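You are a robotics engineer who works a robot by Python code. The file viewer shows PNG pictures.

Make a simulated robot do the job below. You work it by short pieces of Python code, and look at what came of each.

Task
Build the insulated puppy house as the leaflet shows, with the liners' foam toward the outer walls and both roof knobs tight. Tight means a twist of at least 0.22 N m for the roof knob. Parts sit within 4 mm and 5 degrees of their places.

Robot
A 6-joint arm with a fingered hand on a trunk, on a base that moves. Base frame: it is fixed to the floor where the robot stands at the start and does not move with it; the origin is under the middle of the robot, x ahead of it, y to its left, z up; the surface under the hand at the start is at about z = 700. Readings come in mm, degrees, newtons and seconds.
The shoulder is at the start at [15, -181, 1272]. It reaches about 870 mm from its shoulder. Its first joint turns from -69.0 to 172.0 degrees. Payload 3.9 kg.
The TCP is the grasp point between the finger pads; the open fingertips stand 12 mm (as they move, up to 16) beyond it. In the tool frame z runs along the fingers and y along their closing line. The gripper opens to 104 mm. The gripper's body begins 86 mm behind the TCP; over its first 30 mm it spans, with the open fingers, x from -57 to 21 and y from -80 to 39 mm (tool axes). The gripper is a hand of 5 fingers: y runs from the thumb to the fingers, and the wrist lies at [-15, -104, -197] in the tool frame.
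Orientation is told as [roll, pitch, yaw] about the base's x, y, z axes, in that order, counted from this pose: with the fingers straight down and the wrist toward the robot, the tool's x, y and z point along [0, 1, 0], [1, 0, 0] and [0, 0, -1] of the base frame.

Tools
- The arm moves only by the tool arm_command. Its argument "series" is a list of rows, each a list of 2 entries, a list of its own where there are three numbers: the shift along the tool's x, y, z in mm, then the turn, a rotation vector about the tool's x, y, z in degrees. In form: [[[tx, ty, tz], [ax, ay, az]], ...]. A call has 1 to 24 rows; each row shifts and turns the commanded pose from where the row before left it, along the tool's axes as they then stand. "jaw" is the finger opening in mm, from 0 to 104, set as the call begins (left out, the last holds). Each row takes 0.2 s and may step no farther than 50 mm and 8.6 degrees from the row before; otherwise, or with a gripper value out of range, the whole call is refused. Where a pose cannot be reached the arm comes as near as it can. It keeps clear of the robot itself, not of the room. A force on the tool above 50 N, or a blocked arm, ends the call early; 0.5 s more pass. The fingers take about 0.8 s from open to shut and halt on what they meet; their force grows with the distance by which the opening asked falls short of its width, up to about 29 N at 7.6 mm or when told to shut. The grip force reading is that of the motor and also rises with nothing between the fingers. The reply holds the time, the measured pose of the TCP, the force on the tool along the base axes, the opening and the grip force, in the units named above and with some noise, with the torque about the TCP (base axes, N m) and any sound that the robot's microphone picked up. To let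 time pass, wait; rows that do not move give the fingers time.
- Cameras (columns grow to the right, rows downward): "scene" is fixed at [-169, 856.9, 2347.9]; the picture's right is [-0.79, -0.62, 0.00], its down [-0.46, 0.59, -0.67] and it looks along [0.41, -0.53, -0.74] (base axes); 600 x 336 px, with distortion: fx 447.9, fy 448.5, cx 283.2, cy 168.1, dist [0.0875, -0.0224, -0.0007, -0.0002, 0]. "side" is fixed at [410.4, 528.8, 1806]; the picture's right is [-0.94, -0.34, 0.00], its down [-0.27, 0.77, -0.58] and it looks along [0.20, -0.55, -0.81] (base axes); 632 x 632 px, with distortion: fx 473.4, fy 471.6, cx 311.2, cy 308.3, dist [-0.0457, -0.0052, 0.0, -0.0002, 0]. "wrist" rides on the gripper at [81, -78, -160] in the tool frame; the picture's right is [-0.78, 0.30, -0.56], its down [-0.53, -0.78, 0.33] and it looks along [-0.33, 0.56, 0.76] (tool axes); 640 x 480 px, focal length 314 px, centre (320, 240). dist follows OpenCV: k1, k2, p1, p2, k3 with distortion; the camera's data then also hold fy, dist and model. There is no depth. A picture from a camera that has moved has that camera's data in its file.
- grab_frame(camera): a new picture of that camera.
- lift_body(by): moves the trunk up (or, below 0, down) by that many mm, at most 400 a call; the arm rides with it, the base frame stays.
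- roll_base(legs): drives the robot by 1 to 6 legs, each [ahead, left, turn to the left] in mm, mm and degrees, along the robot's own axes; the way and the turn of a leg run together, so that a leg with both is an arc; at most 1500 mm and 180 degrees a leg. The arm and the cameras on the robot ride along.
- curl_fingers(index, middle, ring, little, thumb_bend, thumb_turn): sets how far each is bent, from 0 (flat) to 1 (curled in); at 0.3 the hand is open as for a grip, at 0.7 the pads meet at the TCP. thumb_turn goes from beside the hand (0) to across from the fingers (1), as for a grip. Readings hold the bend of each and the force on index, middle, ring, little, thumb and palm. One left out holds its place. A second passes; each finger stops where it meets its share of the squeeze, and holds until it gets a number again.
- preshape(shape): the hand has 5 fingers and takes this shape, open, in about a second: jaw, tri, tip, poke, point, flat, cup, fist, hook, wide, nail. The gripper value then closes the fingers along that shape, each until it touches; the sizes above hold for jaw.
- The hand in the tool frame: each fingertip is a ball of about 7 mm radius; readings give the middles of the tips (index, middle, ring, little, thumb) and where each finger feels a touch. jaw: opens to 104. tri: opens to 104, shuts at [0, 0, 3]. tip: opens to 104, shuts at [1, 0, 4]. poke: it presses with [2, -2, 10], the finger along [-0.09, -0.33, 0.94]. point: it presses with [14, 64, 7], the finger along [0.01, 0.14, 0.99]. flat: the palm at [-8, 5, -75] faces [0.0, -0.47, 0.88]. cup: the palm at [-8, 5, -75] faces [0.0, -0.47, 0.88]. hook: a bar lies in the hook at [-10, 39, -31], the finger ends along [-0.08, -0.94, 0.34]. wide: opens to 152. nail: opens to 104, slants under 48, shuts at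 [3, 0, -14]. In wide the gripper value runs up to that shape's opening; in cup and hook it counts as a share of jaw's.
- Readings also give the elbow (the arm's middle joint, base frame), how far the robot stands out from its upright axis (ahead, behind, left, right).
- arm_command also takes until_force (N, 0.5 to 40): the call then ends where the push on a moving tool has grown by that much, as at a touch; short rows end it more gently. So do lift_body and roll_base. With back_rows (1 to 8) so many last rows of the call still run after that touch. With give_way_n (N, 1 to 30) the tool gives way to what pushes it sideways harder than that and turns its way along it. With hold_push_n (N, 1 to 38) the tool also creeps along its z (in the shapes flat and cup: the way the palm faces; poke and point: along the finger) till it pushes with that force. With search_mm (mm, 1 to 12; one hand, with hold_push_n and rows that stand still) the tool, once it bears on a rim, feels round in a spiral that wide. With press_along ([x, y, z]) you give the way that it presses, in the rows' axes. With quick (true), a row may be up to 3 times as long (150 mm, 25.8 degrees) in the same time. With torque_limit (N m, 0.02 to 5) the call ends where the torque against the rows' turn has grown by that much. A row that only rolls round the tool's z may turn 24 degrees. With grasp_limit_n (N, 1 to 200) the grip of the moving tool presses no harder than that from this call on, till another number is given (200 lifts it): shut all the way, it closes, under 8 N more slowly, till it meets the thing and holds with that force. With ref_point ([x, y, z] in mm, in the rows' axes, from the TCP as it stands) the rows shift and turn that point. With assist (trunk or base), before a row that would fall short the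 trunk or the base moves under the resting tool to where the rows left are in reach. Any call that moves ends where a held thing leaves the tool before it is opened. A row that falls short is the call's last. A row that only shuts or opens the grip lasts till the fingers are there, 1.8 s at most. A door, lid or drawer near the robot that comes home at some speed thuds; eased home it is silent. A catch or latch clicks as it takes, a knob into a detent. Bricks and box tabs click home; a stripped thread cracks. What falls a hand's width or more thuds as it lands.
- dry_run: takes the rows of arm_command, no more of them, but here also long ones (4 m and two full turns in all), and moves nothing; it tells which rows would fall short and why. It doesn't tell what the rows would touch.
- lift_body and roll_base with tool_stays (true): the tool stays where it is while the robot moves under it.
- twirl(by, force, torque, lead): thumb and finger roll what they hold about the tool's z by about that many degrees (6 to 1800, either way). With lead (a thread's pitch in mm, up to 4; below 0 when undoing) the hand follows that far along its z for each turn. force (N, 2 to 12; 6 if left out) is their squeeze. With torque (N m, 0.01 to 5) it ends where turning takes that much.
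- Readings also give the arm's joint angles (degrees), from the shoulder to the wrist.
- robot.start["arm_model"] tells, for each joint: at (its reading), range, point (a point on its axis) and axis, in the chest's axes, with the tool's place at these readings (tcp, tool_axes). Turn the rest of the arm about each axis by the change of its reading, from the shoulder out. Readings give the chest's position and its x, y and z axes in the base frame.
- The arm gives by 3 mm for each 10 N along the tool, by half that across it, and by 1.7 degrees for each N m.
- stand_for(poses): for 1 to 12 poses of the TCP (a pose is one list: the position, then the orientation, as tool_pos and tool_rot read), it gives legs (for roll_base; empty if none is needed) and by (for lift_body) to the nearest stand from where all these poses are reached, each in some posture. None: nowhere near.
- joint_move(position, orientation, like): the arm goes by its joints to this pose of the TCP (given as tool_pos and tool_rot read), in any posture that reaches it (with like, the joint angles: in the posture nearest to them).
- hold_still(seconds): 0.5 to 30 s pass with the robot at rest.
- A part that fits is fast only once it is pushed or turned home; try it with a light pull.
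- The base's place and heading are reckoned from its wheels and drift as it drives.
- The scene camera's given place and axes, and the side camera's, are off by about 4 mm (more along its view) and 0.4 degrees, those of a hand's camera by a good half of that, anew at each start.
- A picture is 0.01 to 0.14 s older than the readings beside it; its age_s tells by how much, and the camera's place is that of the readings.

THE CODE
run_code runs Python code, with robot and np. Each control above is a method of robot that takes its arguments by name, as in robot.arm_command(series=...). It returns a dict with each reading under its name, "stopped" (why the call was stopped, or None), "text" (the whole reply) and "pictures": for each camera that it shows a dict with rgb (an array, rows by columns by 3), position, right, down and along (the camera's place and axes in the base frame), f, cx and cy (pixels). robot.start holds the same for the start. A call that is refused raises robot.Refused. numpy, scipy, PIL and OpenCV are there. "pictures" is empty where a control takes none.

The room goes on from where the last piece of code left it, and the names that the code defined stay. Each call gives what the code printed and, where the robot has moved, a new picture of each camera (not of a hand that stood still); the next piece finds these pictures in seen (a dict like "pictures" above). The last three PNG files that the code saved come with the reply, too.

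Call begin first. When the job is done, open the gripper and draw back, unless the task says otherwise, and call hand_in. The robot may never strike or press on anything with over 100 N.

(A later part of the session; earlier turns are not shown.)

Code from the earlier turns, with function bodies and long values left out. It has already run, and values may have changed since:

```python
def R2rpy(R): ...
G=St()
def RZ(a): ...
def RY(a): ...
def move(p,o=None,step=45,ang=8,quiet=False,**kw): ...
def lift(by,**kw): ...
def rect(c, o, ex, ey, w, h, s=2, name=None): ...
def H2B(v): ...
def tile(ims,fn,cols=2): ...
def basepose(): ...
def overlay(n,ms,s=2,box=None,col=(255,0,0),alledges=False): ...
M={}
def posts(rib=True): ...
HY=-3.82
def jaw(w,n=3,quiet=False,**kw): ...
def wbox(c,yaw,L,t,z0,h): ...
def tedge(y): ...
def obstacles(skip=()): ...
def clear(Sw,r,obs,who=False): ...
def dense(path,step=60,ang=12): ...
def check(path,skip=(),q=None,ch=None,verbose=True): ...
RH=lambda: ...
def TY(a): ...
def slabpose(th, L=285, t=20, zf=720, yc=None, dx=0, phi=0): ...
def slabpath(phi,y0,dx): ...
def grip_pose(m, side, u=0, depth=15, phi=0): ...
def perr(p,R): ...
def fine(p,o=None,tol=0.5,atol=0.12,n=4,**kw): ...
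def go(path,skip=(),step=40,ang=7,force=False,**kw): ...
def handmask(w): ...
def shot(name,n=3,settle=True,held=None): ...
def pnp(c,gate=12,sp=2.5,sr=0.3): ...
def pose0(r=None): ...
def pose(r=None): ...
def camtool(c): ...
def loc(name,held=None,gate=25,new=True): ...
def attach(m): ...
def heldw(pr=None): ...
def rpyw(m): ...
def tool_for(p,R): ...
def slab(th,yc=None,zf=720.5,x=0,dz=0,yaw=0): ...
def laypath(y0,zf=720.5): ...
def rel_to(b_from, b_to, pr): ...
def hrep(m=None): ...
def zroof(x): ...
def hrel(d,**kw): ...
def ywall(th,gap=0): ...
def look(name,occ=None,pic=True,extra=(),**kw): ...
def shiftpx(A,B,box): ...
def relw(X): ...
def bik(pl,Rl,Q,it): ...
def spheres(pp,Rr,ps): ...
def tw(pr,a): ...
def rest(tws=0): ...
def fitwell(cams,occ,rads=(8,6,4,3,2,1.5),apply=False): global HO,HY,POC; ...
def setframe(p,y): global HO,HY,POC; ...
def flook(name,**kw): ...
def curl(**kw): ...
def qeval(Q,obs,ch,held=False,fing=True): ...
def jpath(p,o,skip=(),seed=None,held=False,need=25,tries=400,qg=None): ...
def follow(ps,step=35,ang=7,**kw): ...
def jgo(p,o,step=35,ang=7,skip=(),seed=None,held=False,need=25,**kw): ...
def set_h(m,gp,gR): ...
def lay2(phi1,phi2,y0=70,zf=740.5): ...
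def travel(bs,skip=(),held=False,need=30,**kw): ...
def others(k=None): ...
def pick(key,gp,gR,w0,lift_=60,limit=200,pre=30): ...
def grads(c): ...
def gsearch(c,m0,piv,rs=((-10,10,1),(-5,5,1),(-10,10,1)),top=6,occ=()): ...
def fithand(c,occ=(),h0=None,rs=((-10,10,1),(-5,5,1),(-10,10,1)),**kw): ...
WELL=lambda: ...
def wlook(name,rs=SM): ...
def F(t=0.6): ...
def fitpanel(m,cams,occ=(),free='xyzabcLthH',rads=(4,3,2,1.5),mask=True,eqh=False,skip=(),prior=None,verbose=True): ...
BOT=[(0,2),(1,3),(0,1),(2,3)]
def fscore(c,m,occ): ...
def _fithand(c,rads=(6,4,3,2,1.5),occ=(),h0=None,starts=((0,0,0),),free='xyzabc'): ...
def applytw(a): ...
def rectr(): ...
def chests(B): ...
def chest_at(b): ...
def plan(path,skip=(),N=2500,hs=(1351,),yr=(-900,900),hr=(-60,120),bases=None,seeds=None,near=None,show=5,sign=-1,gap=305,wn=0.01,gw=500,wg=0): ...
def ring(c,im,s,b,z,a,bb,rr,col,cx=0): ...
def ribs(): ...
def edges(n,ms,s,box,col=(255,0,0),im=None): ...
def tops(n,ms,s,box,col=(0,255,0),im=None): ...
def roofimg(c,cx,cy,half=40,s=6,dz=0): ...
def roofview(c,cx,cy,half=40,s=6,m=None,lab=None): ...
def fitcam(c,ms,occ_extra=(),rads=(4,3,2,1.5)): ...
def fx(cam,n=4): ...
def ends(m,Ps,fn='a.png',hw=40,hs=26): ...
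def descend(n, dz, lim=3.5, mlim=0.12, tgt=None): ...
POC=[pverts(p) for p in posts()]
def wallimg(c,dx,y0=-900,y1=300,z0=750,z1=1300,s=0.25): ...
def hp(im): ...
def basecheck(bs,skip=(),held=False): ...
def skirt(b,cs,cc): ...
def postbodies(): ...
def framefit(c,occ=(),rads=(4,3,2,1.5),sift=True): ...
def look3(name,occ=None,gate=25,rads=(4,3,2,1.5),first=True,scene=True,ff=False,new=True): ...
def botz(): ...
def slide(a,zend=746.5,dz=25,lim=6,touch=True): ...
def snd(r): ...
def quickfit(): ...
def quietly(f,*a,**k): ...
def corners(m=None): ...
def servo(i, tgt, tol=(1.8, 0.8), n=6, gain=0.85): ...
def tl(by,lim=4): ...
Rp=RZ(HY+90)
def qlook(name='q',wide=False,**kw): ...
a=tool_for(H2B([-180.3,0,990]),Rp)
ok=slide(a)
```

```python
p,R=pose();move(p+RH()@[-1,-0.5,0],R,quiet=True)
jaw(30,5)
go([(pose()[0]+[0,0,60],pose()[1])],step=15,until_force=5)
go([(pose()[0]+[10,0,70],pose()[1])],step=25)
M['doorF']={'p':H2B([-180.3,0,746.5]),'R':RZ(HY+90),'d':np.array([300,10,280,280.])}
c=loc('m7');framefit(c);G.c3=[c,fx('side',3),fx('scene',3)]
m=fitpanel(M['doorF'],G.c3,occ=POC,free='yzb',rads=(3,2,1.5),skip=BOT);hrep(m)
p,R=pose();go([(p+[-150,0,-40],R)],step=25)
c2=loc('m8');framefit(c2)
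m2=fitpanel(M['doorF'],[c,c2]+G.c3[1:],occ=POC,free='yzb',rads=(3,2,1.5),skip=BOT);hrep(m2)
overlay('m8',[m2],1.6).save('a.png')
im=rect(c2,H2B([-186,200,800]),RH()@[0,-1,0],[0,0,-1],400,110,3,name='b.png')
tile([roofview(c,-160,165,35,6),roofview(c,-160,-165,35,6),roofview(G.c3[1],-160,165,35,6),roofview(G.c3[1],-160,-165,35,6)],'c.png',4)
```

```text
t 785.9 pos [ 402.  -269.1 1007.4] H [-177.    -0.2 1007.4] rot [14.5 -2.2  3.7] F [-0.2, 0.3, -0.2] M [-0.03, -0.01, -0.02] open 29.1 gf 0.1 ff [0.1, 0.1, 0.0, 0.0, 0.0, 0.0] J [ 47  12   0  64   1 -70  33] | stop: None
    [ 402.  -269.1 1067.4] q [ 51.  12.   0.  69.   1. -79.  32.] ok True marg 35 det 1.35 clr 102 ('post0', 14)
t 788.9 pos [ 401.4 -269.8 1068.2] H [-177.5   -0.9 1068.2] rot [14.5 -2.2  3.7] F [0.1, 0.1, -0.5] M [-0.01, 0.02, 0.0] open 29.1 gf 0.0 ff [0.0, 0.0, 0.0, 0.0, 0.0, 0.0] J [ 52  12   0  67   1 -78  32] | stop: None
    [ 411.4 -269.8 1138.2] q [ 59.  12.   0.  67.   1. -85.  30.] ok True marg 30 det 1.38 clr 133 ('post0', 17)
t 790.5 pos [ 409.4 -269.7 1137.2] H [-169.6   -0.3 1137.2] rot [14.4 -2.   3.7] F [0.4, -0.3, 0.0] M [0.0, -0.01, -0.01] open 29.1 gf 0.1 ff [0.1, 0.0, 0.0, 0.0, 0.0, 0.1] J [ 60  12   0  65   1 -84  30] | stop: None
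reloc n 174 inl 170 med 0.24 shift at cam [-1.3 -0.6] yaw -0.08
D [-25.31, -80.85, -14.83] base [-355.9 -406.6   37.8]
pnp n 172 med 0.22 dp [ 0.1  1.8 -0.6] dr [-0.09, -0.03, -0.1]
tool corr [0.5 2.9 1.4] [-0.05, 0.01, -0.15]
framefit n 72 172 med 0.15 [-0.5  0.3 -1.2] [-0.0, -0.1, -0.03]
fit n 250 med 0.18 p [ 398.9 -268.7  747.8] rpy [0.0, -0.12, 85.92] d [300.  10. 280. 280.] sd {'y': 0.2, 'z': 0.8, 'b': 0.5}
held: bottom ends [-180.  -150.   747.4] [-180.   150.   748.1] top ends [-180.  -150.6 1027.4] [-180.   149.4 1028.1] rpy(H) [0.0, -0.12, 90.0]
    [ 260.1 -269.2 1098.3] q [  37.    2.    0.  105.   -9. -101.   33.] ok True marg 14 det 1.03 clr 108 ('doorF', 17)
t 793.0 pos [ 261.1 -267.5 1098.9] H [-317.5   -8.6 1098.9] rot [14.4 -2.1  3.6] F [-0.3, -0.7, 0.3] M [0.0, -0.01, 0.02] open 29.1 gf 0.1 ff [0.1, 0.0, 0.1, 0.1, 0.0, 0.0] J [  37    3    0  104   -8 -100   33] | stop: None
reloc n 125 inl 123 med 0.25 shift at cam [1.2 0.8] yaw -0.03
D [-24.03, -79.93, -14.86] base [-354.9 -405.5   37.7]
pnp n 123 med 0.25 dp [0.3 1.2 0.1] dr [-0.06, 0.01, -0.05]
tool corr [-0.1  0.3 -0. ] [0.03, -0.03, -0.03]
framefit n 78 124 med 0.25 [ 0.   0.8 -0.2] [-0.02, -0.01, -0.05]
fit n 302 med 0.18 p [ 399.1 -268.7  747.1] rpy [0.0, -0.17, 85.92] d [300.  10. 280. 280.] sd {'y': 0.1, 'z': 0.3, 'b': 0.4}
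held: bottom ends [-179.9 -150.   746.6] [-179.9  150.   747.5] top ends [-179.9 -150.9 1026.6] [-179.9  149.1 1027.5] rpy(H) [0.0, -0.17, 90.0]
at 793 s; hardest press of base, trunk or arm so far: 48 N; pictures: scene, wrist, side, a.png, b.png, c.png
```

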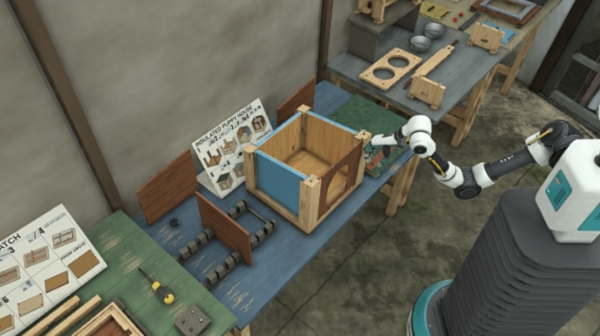

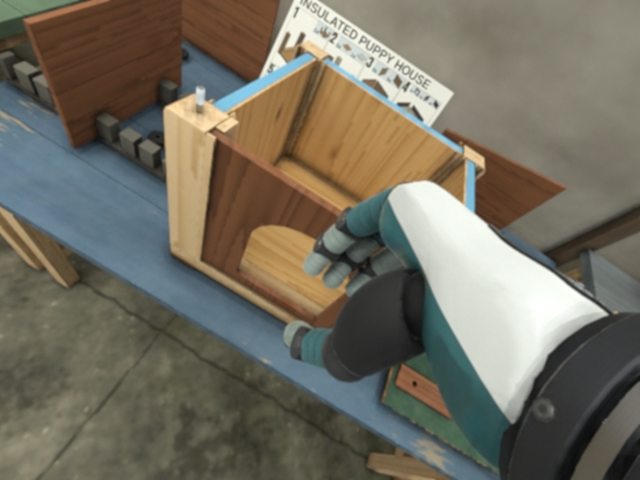

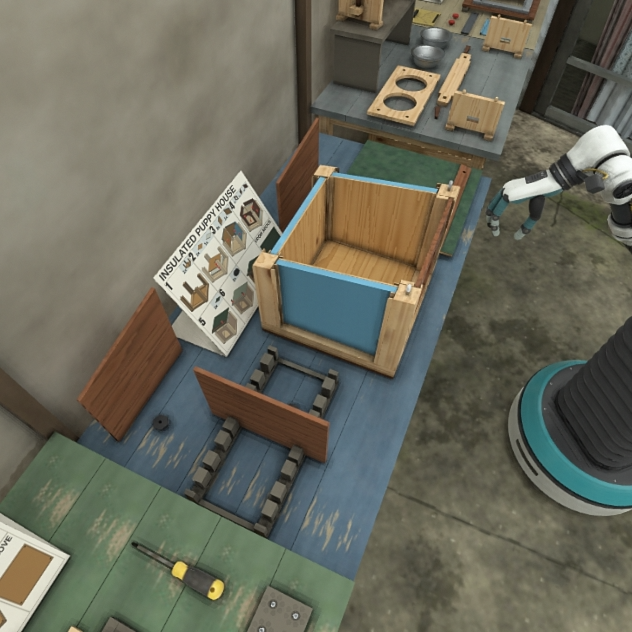

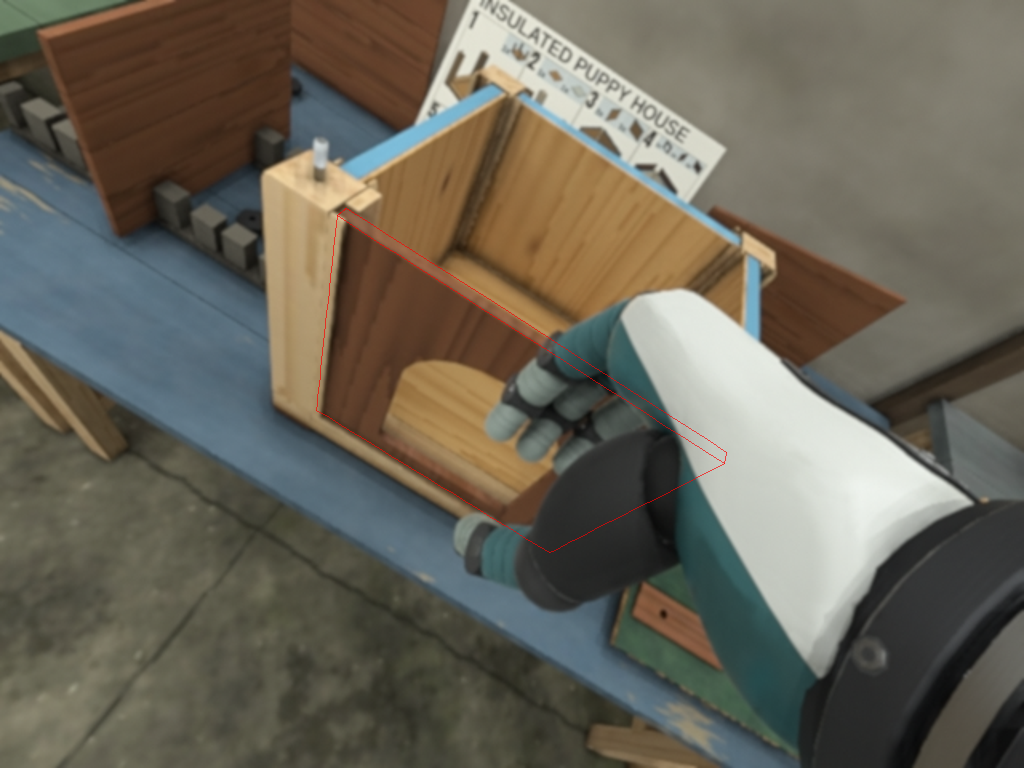

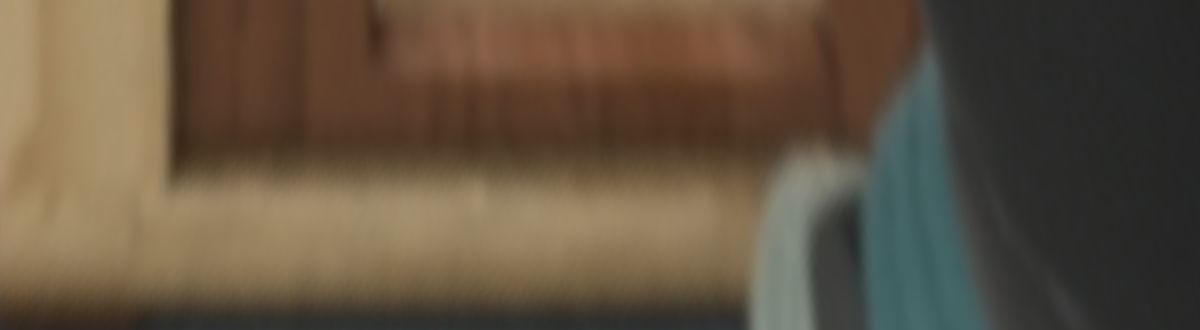

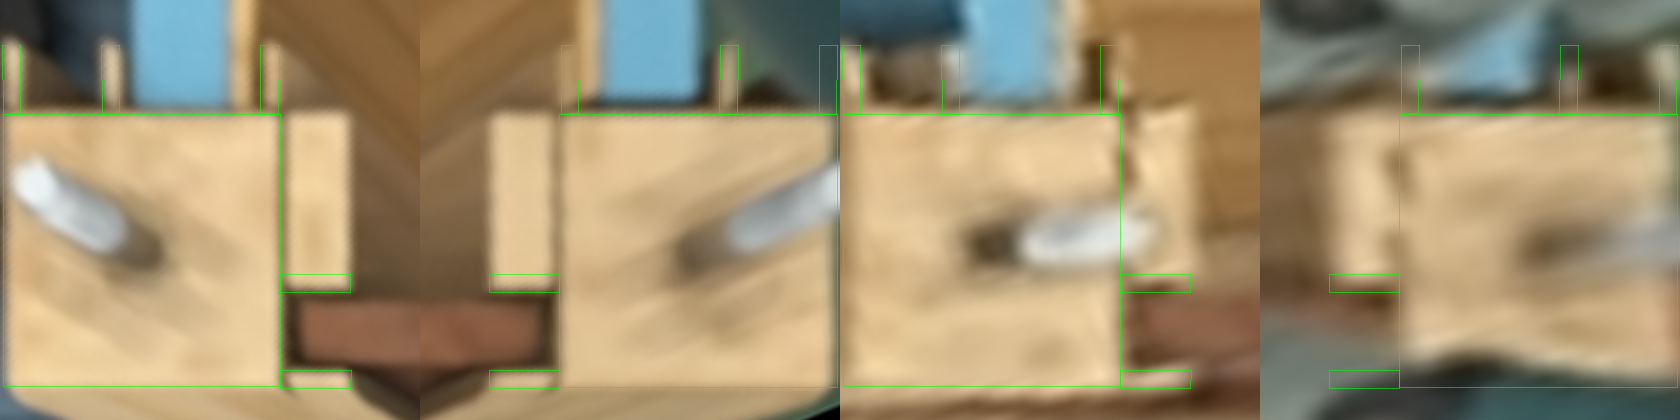

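```python
m=M['br'];print(m['p'],m['d'])
for phi in(8,):
    gp,gR=grip_pose(m,-1,0,14,phi);gR=RZ(7)@gR;print(gp,R2rpy(gR))
    res=plan([(gp+[0,0,70],gR),(gp,gR),(gp+[0,0,250],gR)],skip=('br',),N=8000,hs=(1250,),yr=(500,900),hr=(-50,30),gap=320,gw=100,show=4)
    set_h(m,gp,gR);Rp=RZ(HY+90)
    a=tool_for(H2B([180,0,1095]),Rp);b_=tool_for(H2B([180,0,765]),Rp);print(a[0],R2rpy(a[1]))
    res=plan([a,b_],skip=('br',),N=6000,hs=(1351,1320),yr=(-500,100),hr=(-10,60),gap=270,gw=200,show=4)
```

```text
[647.6 185.1 713.4] [299.9  10.3 229.5 229.5]
[647.6 184.9 929. ] [  8.    0.  -87.4]
 base [  69.  786.   -5. 1250.] gap 320 marg 25 det 0.81 clr 190 q0 [ 63.  21.   0.  40. -21. -80.  68.] q1 [ 86.  20.   0.  31. -27. -90.  59.]
 base [  66.  779.   -6. 1250.] gap 322 marg 26 det 0.78 clr 190 q0 [ 64.  19.   0.  38. -22. -80.  68.] q1 [ 86.  18.   0.  30. -28. -89.  60.]
 base [  66.  797.   -3. 1250.] gap 324 marg 25 det 0.78 clr 190 q0 [ 62.  25.   0.  40. -18. -80.  67.] q1 [ 85.  24.   0.  31. -26. -90.  58.]
 base [  65.  764.   -9. 1250.] gap 322 marg 25 det 0.78 clr 190 q0 [ 65.  15.   0.  37. -25. -80.  69.] q1 [ 87.  14.   0.  29. -29. -90.  61.]
[ 758.  -294.3 1310.5] [ 8.  -0.   2.9]
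 base [ -15. -328.   25. 1320.] gap 322 marg 26 det 0.99 clr 35 q0 [ 90.   4.   0.  37.  -5. -89.  19.] q1 [ 55.   4.   0.  44.  -3. -61.  23.]
 base [ -24. -251.   23. 1320.] gap 337 marg 25 det 0.97 clr 36 q0 [ 90.  10.   0.  38.  -0. -90.  13.] q1 [ 54.  10.   0.  46.   4. -62.  16.]
 base [ -26. -342.   28. 1320.] gap 332 marg 28 det 0.88 clr 36 q0 [ 91.   7.   0.  34.  -5. -87.  20.] q1 [ 56.   7.   0.  42.  -3. -60.  24.]
 base [  -7. -193.   15. 1320.] gap 324 marg 26 det 0.90 clr 36 q0 [ 91.   6.   0.  36.   3. -88.   9.] q1 [ 56.   6.   0.  44.   6. -62.  10.]
at 793 s; hardest press of base, trunk or arm so far: 48 N; pictures: none, as the robot has not moved
```

```python
gp,gR=grip_pose(M['br'],-1,0,14,10);gR=RZ(7)@gR
bP=np.array([55,765,-8,1351])
p,R=pose();go([(p+[0,0,70],R)])
travel([(-480,-300,10)],need=25)
pr=rel_to(bP,basepose(),(gp+[0,0,220],gR));print(pr[0],R2rpy(pr[1]))
jgo(*pr,seed=[70,15,0,40,-25,-85,65])
travel([(-300,765,-8),(0,765,-8)])
loc('n0',gate=70);print(basepose())
travel([tuple(bP[:3])])
lift(-100)
go([(gp+[0,0,70],gR)],skip=('br',),step=25)
fine(gp+[0,0,70],gR,n=2,tol=1,atol=.4)
c=loc('n1')
mm=fitpanel(M['br'],['n1'],occ=others('br'),free='xyc',rads=(5,4,3,2,1.5),skip=BOT);print(mm['p']-M['br']['p'])
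overlay('n1',[mm],1.6).save('a.png')
```

```text
[ 261.8 -268.2 1167.9] q [  47.    2.    0.  104.   -9. -110.   31.] ok True marg 5 det 1.01 clr 140 ('doorF', 17)
t 794.2 pos [ 265.1 -269.3 1169. ] H [-313.5  -10.1 1169. ] rot [14.5 -2.1  3.6] F [-0.1, 0.4, -1.2] M [0.05, -0.02, 0.01] open 29.1 gf 0.0 ff [0.0, 0.0, 0.0, 0.1, 0.0, 0.0] J [  47    3    0  103   -8 -109   32] | stop: None
basecheck (151, array([-354.9, -405.5,   37.7])) body 456
t 797.4 pos [ 131.6 -459.9 1169.7] H [-433.  -209.7 1169.7] rot [ 14.4  -2.1 -23.9] F [-0.2, 0.0, 0.1] M [-0.02, 0.04, 0.02] open 29.1 gf 0.0 ff [0.1, 0.0, 0.0, 0.0, 0.0, 0.0] J [  48    3    0  102   -8 -109   32] | stop: None
base [-483.6 -296.1   10. ]
[ 259.5 -664.1 1149. ] [ 10.    0.  -69.4]
jpath n 24 clr 187 det 0.95 marg 6 goal q [ 75.  16.   0.  33. -25. -83.  66.]
t 800.1 pos [ 257.6 -663.3 1148.7] H [-292.9 -403.6 1148.7] rot [  9.9   0.6 -69.4] F [0.4, -0.9, -1.1] M [-0.02, 0.03, -0.01] open 29.1 gf 0.0 ff [0.0, 0.0, 0.0, 0.0, 0.0, 0.0] J [ 76  16   0  31 -25 -82  66] | stop: None
basecheck (78, array([-381.1,  296.1,   10. ])) body 139
t 806.9 pos [ 291.5  229.  1148.9] H [-322.6  488.8 1148.9] rot [  9.9   0.5 -87.4] F [-0.5, 0.2, 0.0] M [0.0, 0.02, -0.02] open 29.1 gf 0.0 ff [0.0, 0.0, 0.0, 0.0, 0.0, 0.0] J [ 76  16   0  31 -25 -83  66] | stop: None
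base [-295.2  806.4   -8.1]
t 809.8 pos [ 589.1  190.9 1150.1] H [ -23.   472.  1150.1] rot [ 10.    0.4 -87.2] F [0.1, -0.6, -0.7] M [0.02, 0.02, -0.01] open 29.1 gf 0.1 ff [0.1, 0.0, 0.1, 0.0, 0.1, 0.0] J [ 76  16   0  32 -25 -83  66] | stop: None
base [ -0.6 768.   -7.7]
reloc n 176 inl 141 med 0.75 shift at cam [-10.2 -45.5] yaw -1.59
D [-43.67, -106.99, -16.45] base [  3.2 740.   -9.2]
pnp n 171 med 0.71 dp [ 1.1  0.6 -0. ] dr [-0.07, 0.11, -0.03]
tool corr [ 2.1  0.2 -0.3] [-0.05, 0.06, -0.08]
[  3.2 740.   -9.2]
basecheck (187, array([ 55., 765.,  -8.])) body 92
t 812.4 pos [ 644.5  186.7 1148.9] H [  32.6  471.7 1148.9] rot [  9.9   0.3 -87.4] F [0.4, 0.0, 0.6] M [0.01, 0.0, 0.01] open 29.1 gf 0.0 ff [0.1, 0.0, 0.0, 0.0, 0.0, 0.0] J [ 76  16   0  31 -25 -83  66] | stop: None
base [ 52.9 762.1  -7.9]
t 814.2 pos [ 642.1  187.2 1051.2] H [  30.1  472.1 1051.2] rot [  9.8   0.4 -87.4] F [0.2, 0.6, -0.2] M [0.01, 0.0, 0.01] open 29.1 gf 0.1 ff [0.1, 0.0, 0.0, 0.1, 0.0, 0.0] J [ 74  16   0  40 -24 -88  64] | stop: None
chest [-165.0, 858.1, 1207.7] [[0.987, 0.1493, -0.0591], [-0.1494, 0.9888, 0.0029], [0.0588, 0.006, 0.9982]] [-310.0, 148.0]
    [647.6 184.9 999. ] q [ 69.  16.   0.  42. -23. -84.  67.] ok True marg 29 det 1.15 clr 211 ('green', 2)
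t 815.2 pos [649.9 182.7 998.4] H [ 38.2 468.1 998.4] rot [  9.8   0.3 -87.4] F [-0.6, -0.1, -0.2] M [0.03, -0.02, -0.03] open 29.1 gf 0.1 ff [0.0, 0.0, 0.0, 0.0, 0.1, 0.1] J [ 71  16   0  37 -24 -81  68] | stop: None
fine err [ 2.4  1.3 -0.7] [0.14, 0.22, -0.05] F [-1.0, 0.0, 0.0]
reloc n 36 inl 24 med 0.88 shift at cam [ 1.7 -0.6] yaw -0.40
D [-44.54, -102.4, -16.85] base [ 58.1 766.   -8.3]
pnp n 36 med 0.89 dp [-0.3  1.   2.3] dr [0.04, 0.17, 0.07]
tool corr [0.5 1.9 2.1] [0.07, 0.12, 0.06]
fit n 147 med 0.14 p [647.9 186.9 713.4] rpy [0.05, 0.01, -4.65] d [299.9  10.3 229.5 229.5] sd {'x': 0.2, 'y': 0.0, 'c': 0.1}
[0.3 1.8 0. ]
at 817 s; hardest press of base, trunk or arm so far: 48 N; pictures: scene, wrist, side, a.png
```

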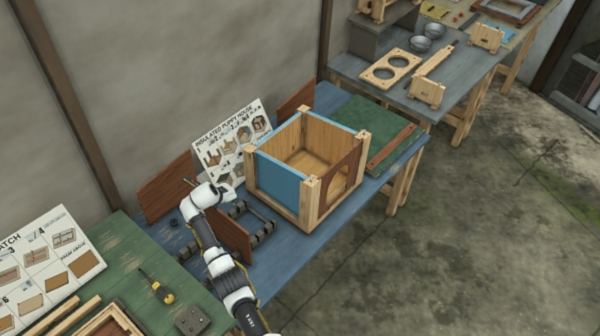

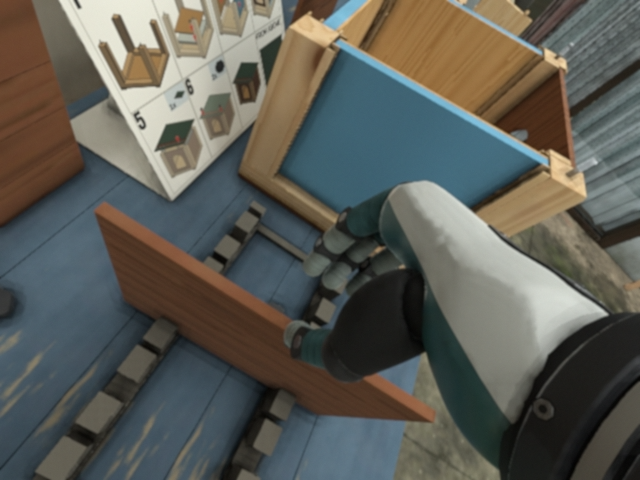

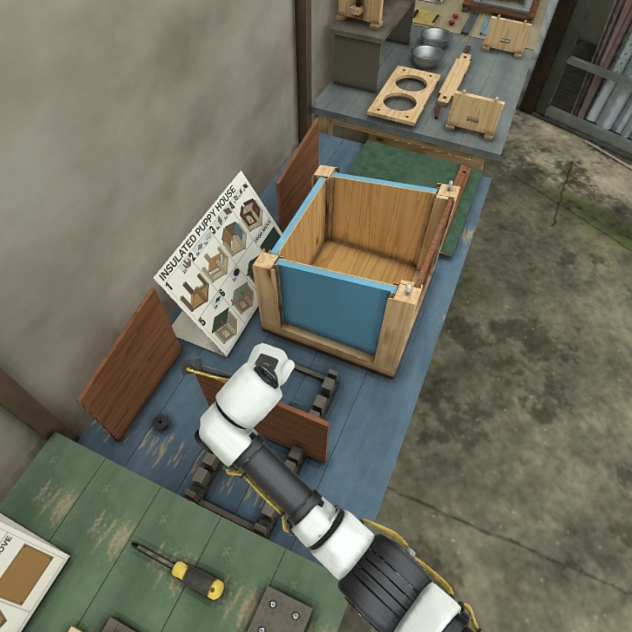

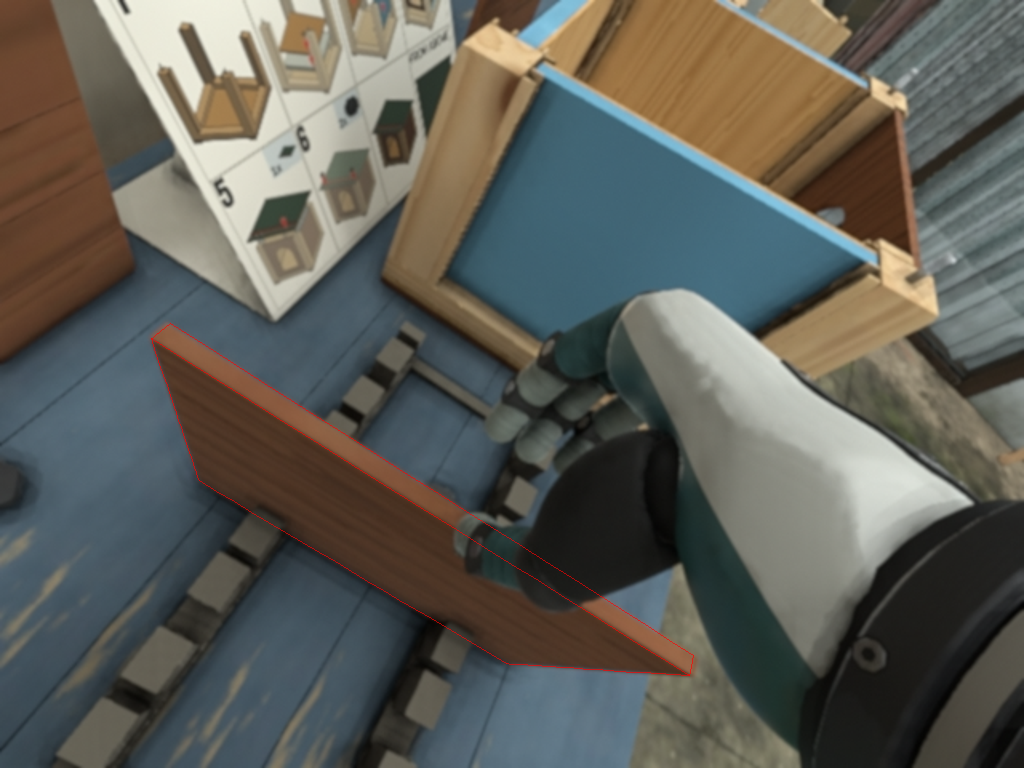

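```python
M['br']=mm
gp,gR=grip_pose(M['br'],-1,0,13.5,10);gR=RZ(7.5)@gR;gp=gp+gR[:,1]*1.5
pick('br',gp,gR,30)
r=move(pose()[0]+[0,0,25],step=6,until_force=10)
r=move(pose()[0]+[0,0,45],step=10,until_force=8)
hL=M.pop('br');G.pin=G.h['R'].T@(-G.h['p'])
c=loc('n2',held=heldw());m=fithand(c,occ=POC,rs=((-8,8,1),(-6,6,1),(-10,10,1)));hrep(m);G.pin=None
overlay('n2',[m],1.6).save('a.png')
```

```text
fine err [0.8 0.5 1.6] [-0.12, -0.11, 0.14] F [-0.1, 0.7, -0.2]
t 820.1 pos [646.6 185.1 928.8] H [ 34.7 470.3 928.8] rot [ 10.1  -0.1 -86.8] F [-0.2, -0.1, 0.2] M [0.01, -0.01, -0.01] open 29.1 gf 0.0 ff [0.0, 0.0, 0.0, 0.1, 0.0, 0.0] J [ 63  16   0  38 -22 -75  71] | stop: None
fine err [ 0.2 -0.6  1.1] [0.17, 0.1, 0.14] F [1.0, 0.0, 0.6]
t 824.2 pos [647.6 186.1 927.9] H [ 35.7 471.4 927.9] rot [ 10.   -0.1 -87.1] F [-0.6, 0.2, -0.6] M [-0.02, 0.0, 0.11] open 2.5 gf 29.0 ff [13.1, 8.2, 5.5, 0.0, 27.0, 0.1] J [ 63  16   0  38 -23 -75  71] | stop: None
[[8.2, 8.9, 4.2], [-10.7, 7.1, 4.3], [-26.4, 4.3, 0.8], [-43.3, 4.9, -13.1], [3.2, -9.5, 3.1]]
t 826.2 pos [647.  187.  952.8] H [ 35.  472.3 952.8] rot [ 10.1  -0.1 -87.1] F [0.4, -0.2, -4.4] M [-0.03, -0.02, 0.14] open 3.2 gf 29.3 ff [13.8, 8.0, 6.4, 0.0, 28.2, 0.0] J [ 65  16   0  40 -23 -78  69] | stop: None
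t 828.5 pos [647.2 184.7 997.9] H [ 35.4 469.9 997.9] rot [ 10.1  -0.1 -87.4] F [1.1, -0.3, -3.4] M [0.0, 0.02, 0.01] open 2.6 gf 28.7 ff [15.0, 7.2, 5.0, 0.0, 27.3, 0.0] J [ 68  17   0  41 -23 -82  67] | stop: None
reloc n 27 inl 18 med 0.78 shift at cam [-2.1 -1.7] yaw 0.33
D [-44.52, -108.33, -16.52] base [ 53.1 760.7  -8. ]
pnp n 27 med 0.73 dp [ 0.2  1.4 -3.2] dr [-0.31, -0.13, -0.08]
tool corr [ 0.2  0.  -3.5] [-0.21, -0.1, 0.11]
scores [7, 131, 131, 131, 131, 130, 131] TCP in panel [ -2.1   0.  212.8] turn since last [3.15, 2.83, -7.47]
held: bottom ends [-121.   497.9  786.6] [175.7 456.7 772.7] top ends [-112.   485.3 1015.6] [ 184.7  444.1 1001.7] rpy(H) [2.81, 2.67, -7.9]
at 829 s; hardest press of base, trunk or arm so far: 48 N; pictures: scene, wrist, side, a.png
```

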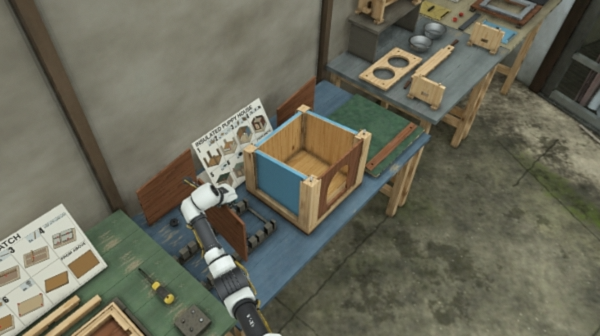

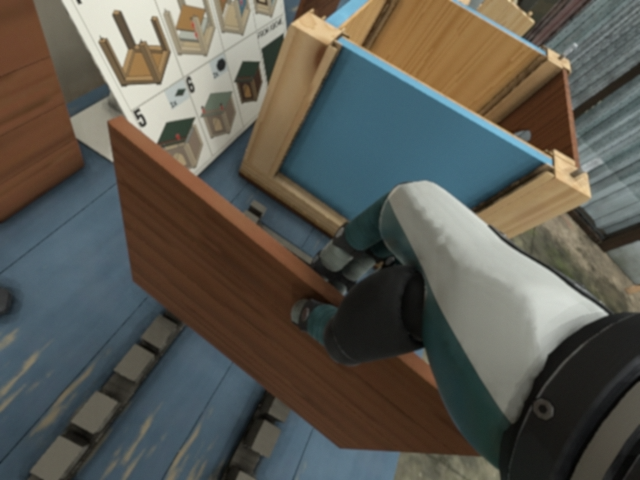

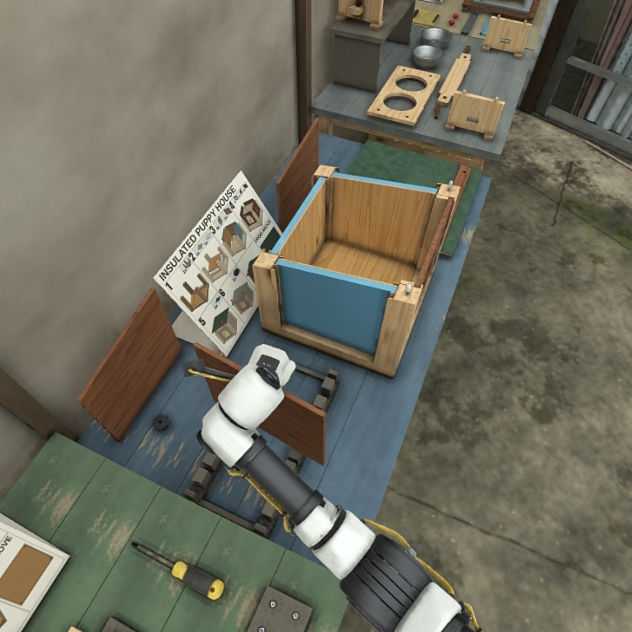

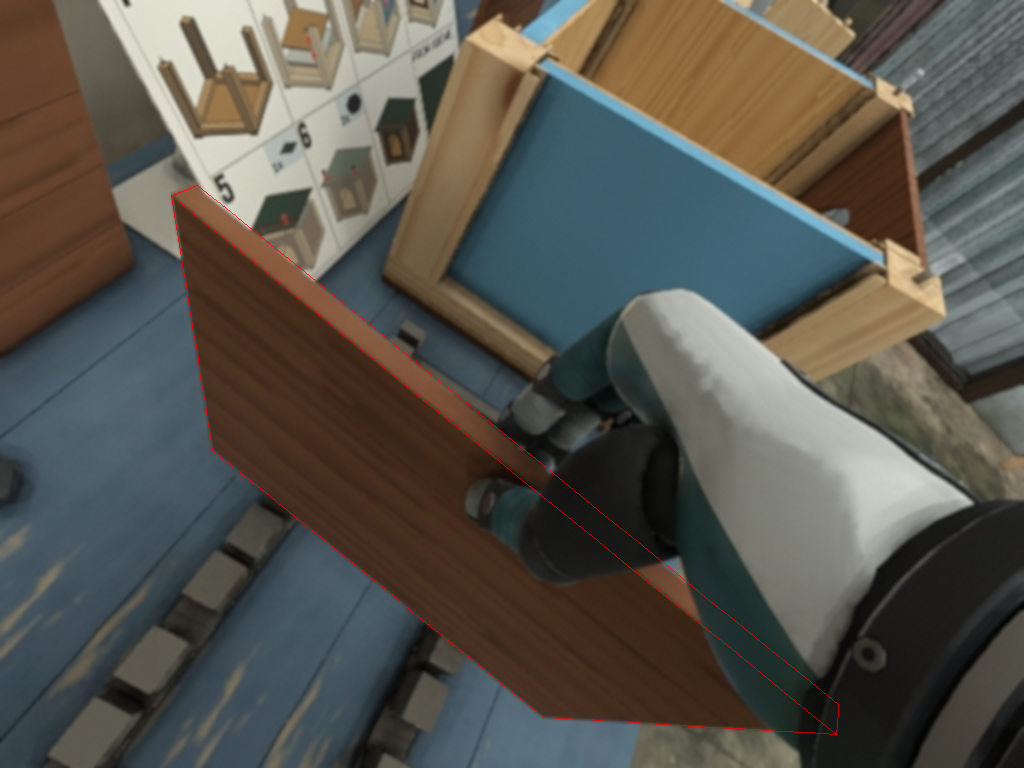

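```python
a=tool_for(H2B([30,475,800]),RZ(HY-3))
go([a],step=10,ang=1.5,until_force=5)
lift(148)
a=tool_for(H2B([20,475,1060]),RZ(HY-3))
go([a],step=20)
b=basepose();travel([(b[0]-420,b[1]-80,b[2])],held=True,need=15)
bI=np.array([-15,-300,24,1351]);Rp=RZ(HY+90)
a=tool_for(H2B([180,0,1100]),Rp@RZ(-3));b_=tool_for(H2B([180,0,765]),Rp)
print(check([a,b_],q=[85,4,0,40,-5,-89,19],ch=chest_at(bI)))
pr=rel_to(bI,basepose(),a)
go([pr],step=20,ang=3)
travel([(-560,-300,24)],held=True,need=15)
def refit(name,gate=70):
    G.pin=G.h['R'].T@(-G.h['p'])
    c=loc(name,held=heldw(),gate=gate);m=fithand(c,occ=POC,rs=((-8,8,1),(-6,6,1),(-10,10,1)));hrep(m);G.pin=None
    overlay(name,[m]+posts(),1.6).save('a.png');print(basepose());return m
m=refit('n3')
```

```text
[ 640.1  190.4 1012.8] q [ 62.  17.   0.  56. -22. -85.  62.] ok True marg 30 det 1.37 clr 176 ('green', 2)
t 831.0 pos [ 641.4  191.7 1014.1] H [  29.1  476.5 1014.1] rot [ 12.2  -3.6 -81.9] F [1.0, 0.9, -3.3] M [-0.01, -0.01, 0.0] open 2.3 gf 29.2 ff [16.0, 8.1, 4.3, 0.0, 28.4, 0.0] J [ 63  17   0  54 -21 -85  61] | stop: None
t 833.5 pos [ 640.3  191.5 1159.5] H [  28.   476.2 1159.5] rot [ 12.1  -3.6 -81.9] F [0.0, 0.1, -3.9] M [-0.01, -0.01, 0.03] open 2.3 gf 29.4 ff [16.0, 8.1, 4.2, 0.0, 28.3, 0.0] J [ 64  16   0  47 -23 -82  62] | stop: None
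chest [-180.4, 855.7, 1352.3] [[0.9888, 0.1495, -0.0027], [-0.1495, 0.9888, 0.0035], [0.0032, -0.003, 1.0]] [-457.0, 0.0]
    [ 630.1  191.1 1272.8] q [ 74.  16.   0.  49. -25. -91.  56.] ok True marg 24 det 1.28 clr 323 ('l2F', 17)
t 835.2 pos [ 631.6  192.1 1275.6] H [  19.3  476.2 1275.6] rot [ 12.1  -3.6 -81.9] F [0.4, 0.3, -3.1] M [-0.03, 0.01, -0.02] open 2.7 gf 29.3 ff [16.4, 8.4, 4.5, 0.0, 29.4, 0.0] J [ 76  16   0  45 -25 -90  56] | stop: None
basecheck (163, array([-366.9,  680.7,   -8. ])) body 91
t 838.8 pos [ 221.4  114.2 1278.7] H [-384.3  369.4 1278.7] rot [ 11.9  -3.4 -81.3] F [0.1, 0.1, -3.9] M [0.0, 0.04, 0.0] open 2.1 gf 28.9 ff [14.1, 6.6, 4.7, 1.2, 26.8, 0.1] J [ 76  16   0  45 -25 -90  56] | stop: None
base [-360.1  680.8   -7.6]
    [ 757.8 -296.5 1312.8] q [ 79.   9.   0.  53.   6. -90.  14.] ok True marg 25 det 1.22 clr 189 ('stud-1', 2)
    [ 757.9 -296.5  977.8] q [ 50.   9.   0.  46.  12. -54.   9.] ok True marg 26 det 0.93 clr 35 ('linF', 17)
True
    [ 299.8  278.6 1312.8] q [ 79.   9.   0.  53.   5. -90.  14.] ok True marg 24 det 1.28 clr 335 ('post1', 17)
t 843.6 pos [ 300.3  277.7 1312.1] H [-317.3  538.  1312.1] rot [ 12.2  -3.8 -24.2] F [-0.2, -0.5, -3.4] M [-0.02, -0.04, -0.01] open 2.2 gf 28.1 ff [15.0, 6.5, 2.1, 0.0, 23.6, 0.0] J [ 80   9   0  51   6 -89  14] | stop: None
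basecheck (106, array([-450.1,  239.4,   -7.6])) body 453
t 852.5 pos [ 218.6 -283.  1312.5] H [-358.9  -27.1 1312.5] rot [12.2 -3.8  8.8] F [0.0, 0.5, -3.6] M [0.02, -0.03, 0.01] open 1.3 gf 29.2 ff [15.2, 5.8, 5.5, 0.9, 27.5, 0.0] J [ 80   9   0  51   6 -89  14] | stop: None
base [-556.1 -302.2   25.1]
reloc n 110 inl 100 med 0.32 shift at cam [-5.1  0.8] yaw -1.49
D [-45.81, -103.23, -18.01] base [-562.3 -283.8   23.6]
pnp n 108 med 0.27 dp [ 1.  -0.4 -1. ] dr [0.02, -0.01, 0.03]
tool corr [ 0.6 -0.5  0.2] [-0.06, 0.13, 0.06]
scores [16, 97, 76, 97, 75, 68, 44] TCP in panel [ -0.4  -1.7 215.1] turn since last [-2.52, 2.58, 9.7]
held: bottom ends [-341.1 -187.1 1104.5] [-373.   110.7 1090. ] top ends [-350.8 -176.9 1333.6] [-382.7  120.9 1319.1] rpy(H) [-2.14, 2.78, 96.13]
[-562.3 -283.8   23.6]
at 853 s; hardest press of base, trunk or arm so far: 48 N; pictures: scene, wrist, side, a.png
```

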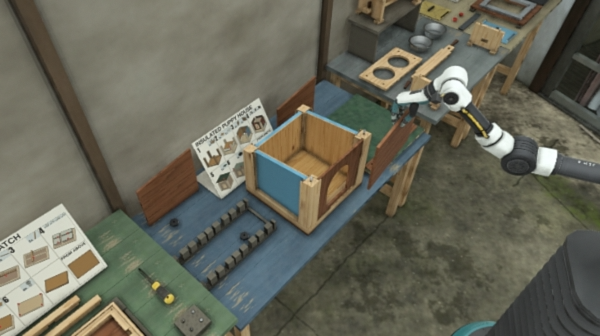

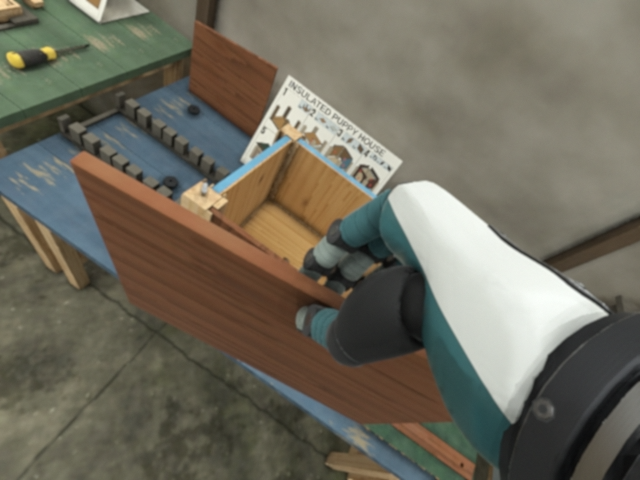

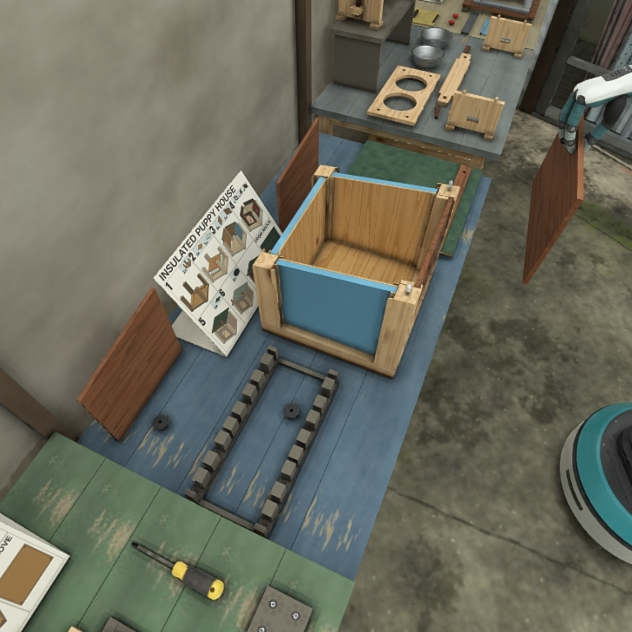

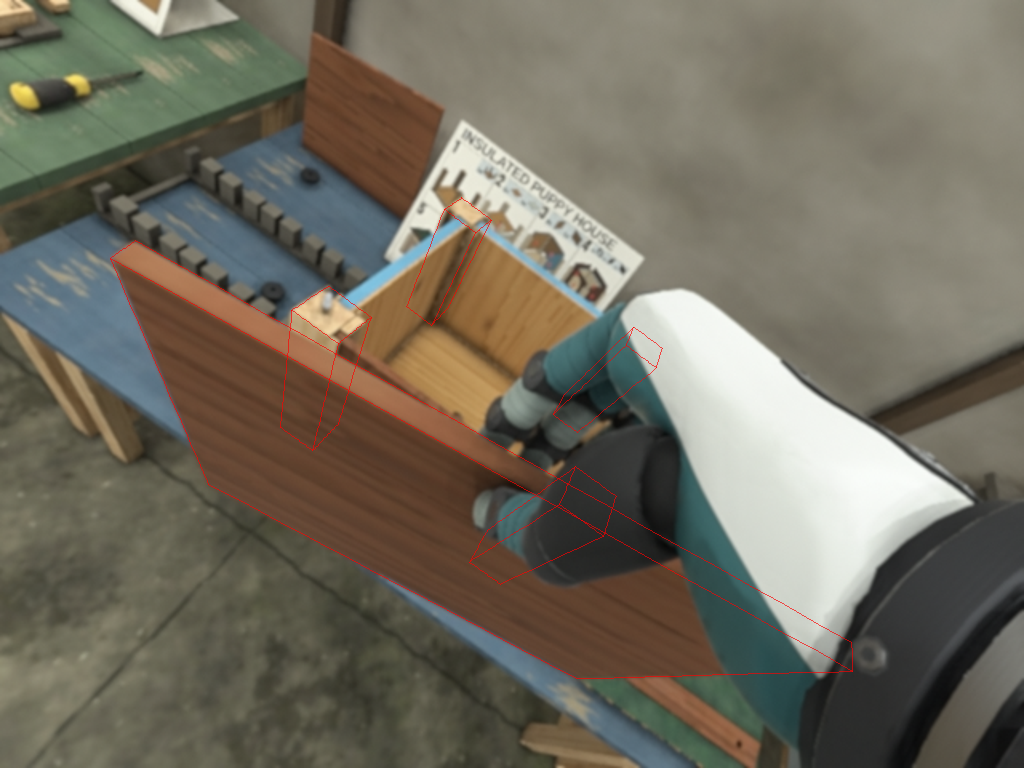

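```python
print(G.r['fingertips'],G.r['finger forces'])
def tipsinpanel():
    T=(np.array(G.r['fingertips'])-G.h['p'])@G.h['R'];L,t,h1,h2=G.h['d']
    print('tips below top',(h1+(h2-h1)*(T[:,0]/L+.5)-T[:,2]).round(1),'off plane',T[:,1].round(1),'ff',G.r['finger forces'])
tipsinpanel()
a=tool_for(H2B([-360,-15,1100]),Rp@RY(1.5));go([a],step=10,ang=1)
travel([(-15,-295,23.6)],held=True,need=12)
m=qlook('n4',wide=True);tipsinpanel()
Rt=Rp@RY(2.5)
a=tool_for(H2B([180,0,1003]),Rt);go([a],step=8,ang=.6)
m=qlook('n5',wide=True);tipsinpanel();ends(m,[[180,148,980],[180,-148,980]])
```

```text
[[5.7, 9.9, 3.8], [-10.7, 6.7, 4.8], [-27.2, 6.0, -0.6], [-41.9, 4.0, -12.1], [-2.2, -10.9, 1.6]] [11.0, 7.6, 4.2, 0.0, 22.6, 0.0]
tips below top [16.3 21.7 20.8 13.6 16.9] off plane [-11.   -9.4 -10.2  -9.5   9. ] ff [11.0, 7.6, 4.2, 0.0, 22.6, 0.0]
    [ 220.4 -265.8 1315. ] q [ 83.   6.   0.  44.   1. -87.  21.] ok True marg 28 det 1.15 clr 324 ('post0', 17)
t 854.8 pos [ 221.1 -267.3 1314.8] H [-357.5  -11.3 1314.8] rot [13.7 -1.7  1. ] F [-0.3, 0.2, -3.1] M [0.01, -0.01, -0.01] open 1.4 gf 29.1 ff [16.2, 6.1, 2.0, 0.0, 24.0, 0.0] J [ 84   7   0  42   1 -85  21] | stop: None
basecheck (35, array([-379.8, -287.5,   23.6])) body 124
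t 859.7 pos [ 769.  -289.4 1314.9] H [ 190.5    5.7 1314.9] rot [13.7 -1.8  1.1] F [-0.7, -0.1, -3.3] M [-0.01, -0.02, -0.02] open 1.8 gf 29.0 ff [15.5, 7.1, 3.0, 0.0, 25.5, 0.1] J [ 84   7   0  42   1 -85  21] | stop: None
base [ -11.9 -304.5   23.8]
  ends [ 180.8 -144.8 1098.2] [ 189.8  154.9 1101.5] rpy [0.12, -0.64, 88.29] pin [  0.5  -1.8 214.8] tool [13.6 -1.4  0.6] F [0.2, -0.43, -3.3]
tips below top [17.  21.7 19.5 11.6 18. ] off plane [-10.1 -10.9 -10.7 -11.5   9. ] ff [15.0, 6.7, 3.4, 1.2, 26.3, 0.0]
    [ 760.5 -284.6 1217.6] q [ 69.   5.   0.  54.  -1. -84.  20.] ok True marg 28 det 1.22 clr 140 ('stud-1', 2)
t 864.4 pos [ 760.6 -285.3 1218.5] H [ 181.9    9.2 1218.5] rot [10.6 -0.7  2.1] F [0.6, 0.2, -3.2] M [0.02, -0.03, -0.02] open 2.4 gf 28.5 ff [14.9, 6.4, 2.9, 0.6, 24.8, 0.0] J [ 71   6   0  50   0 -82  20] | stop: None
  ends [ 176.2 -150.8 1011.2] [182.8 148.5 994.8] rpy [0.22, 3.14, 88.74] pin [ -1.5  -1.1 215.8] tool [10.7 -1.   2.2] F [0.18, 0.2, -3.31]
tips below top [13.9 20.1 19.1 11.4 16.1] off plane [ -8.7  -9.7 -10.3 -10.2   9.8] ff [15.1, 6.2, 2.1, 0.8, 24.0, 0.0]
at 866 s; hardest press of base, trunk or arm so far: 48 N; pictures: scene, wrist, side, a.png
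```

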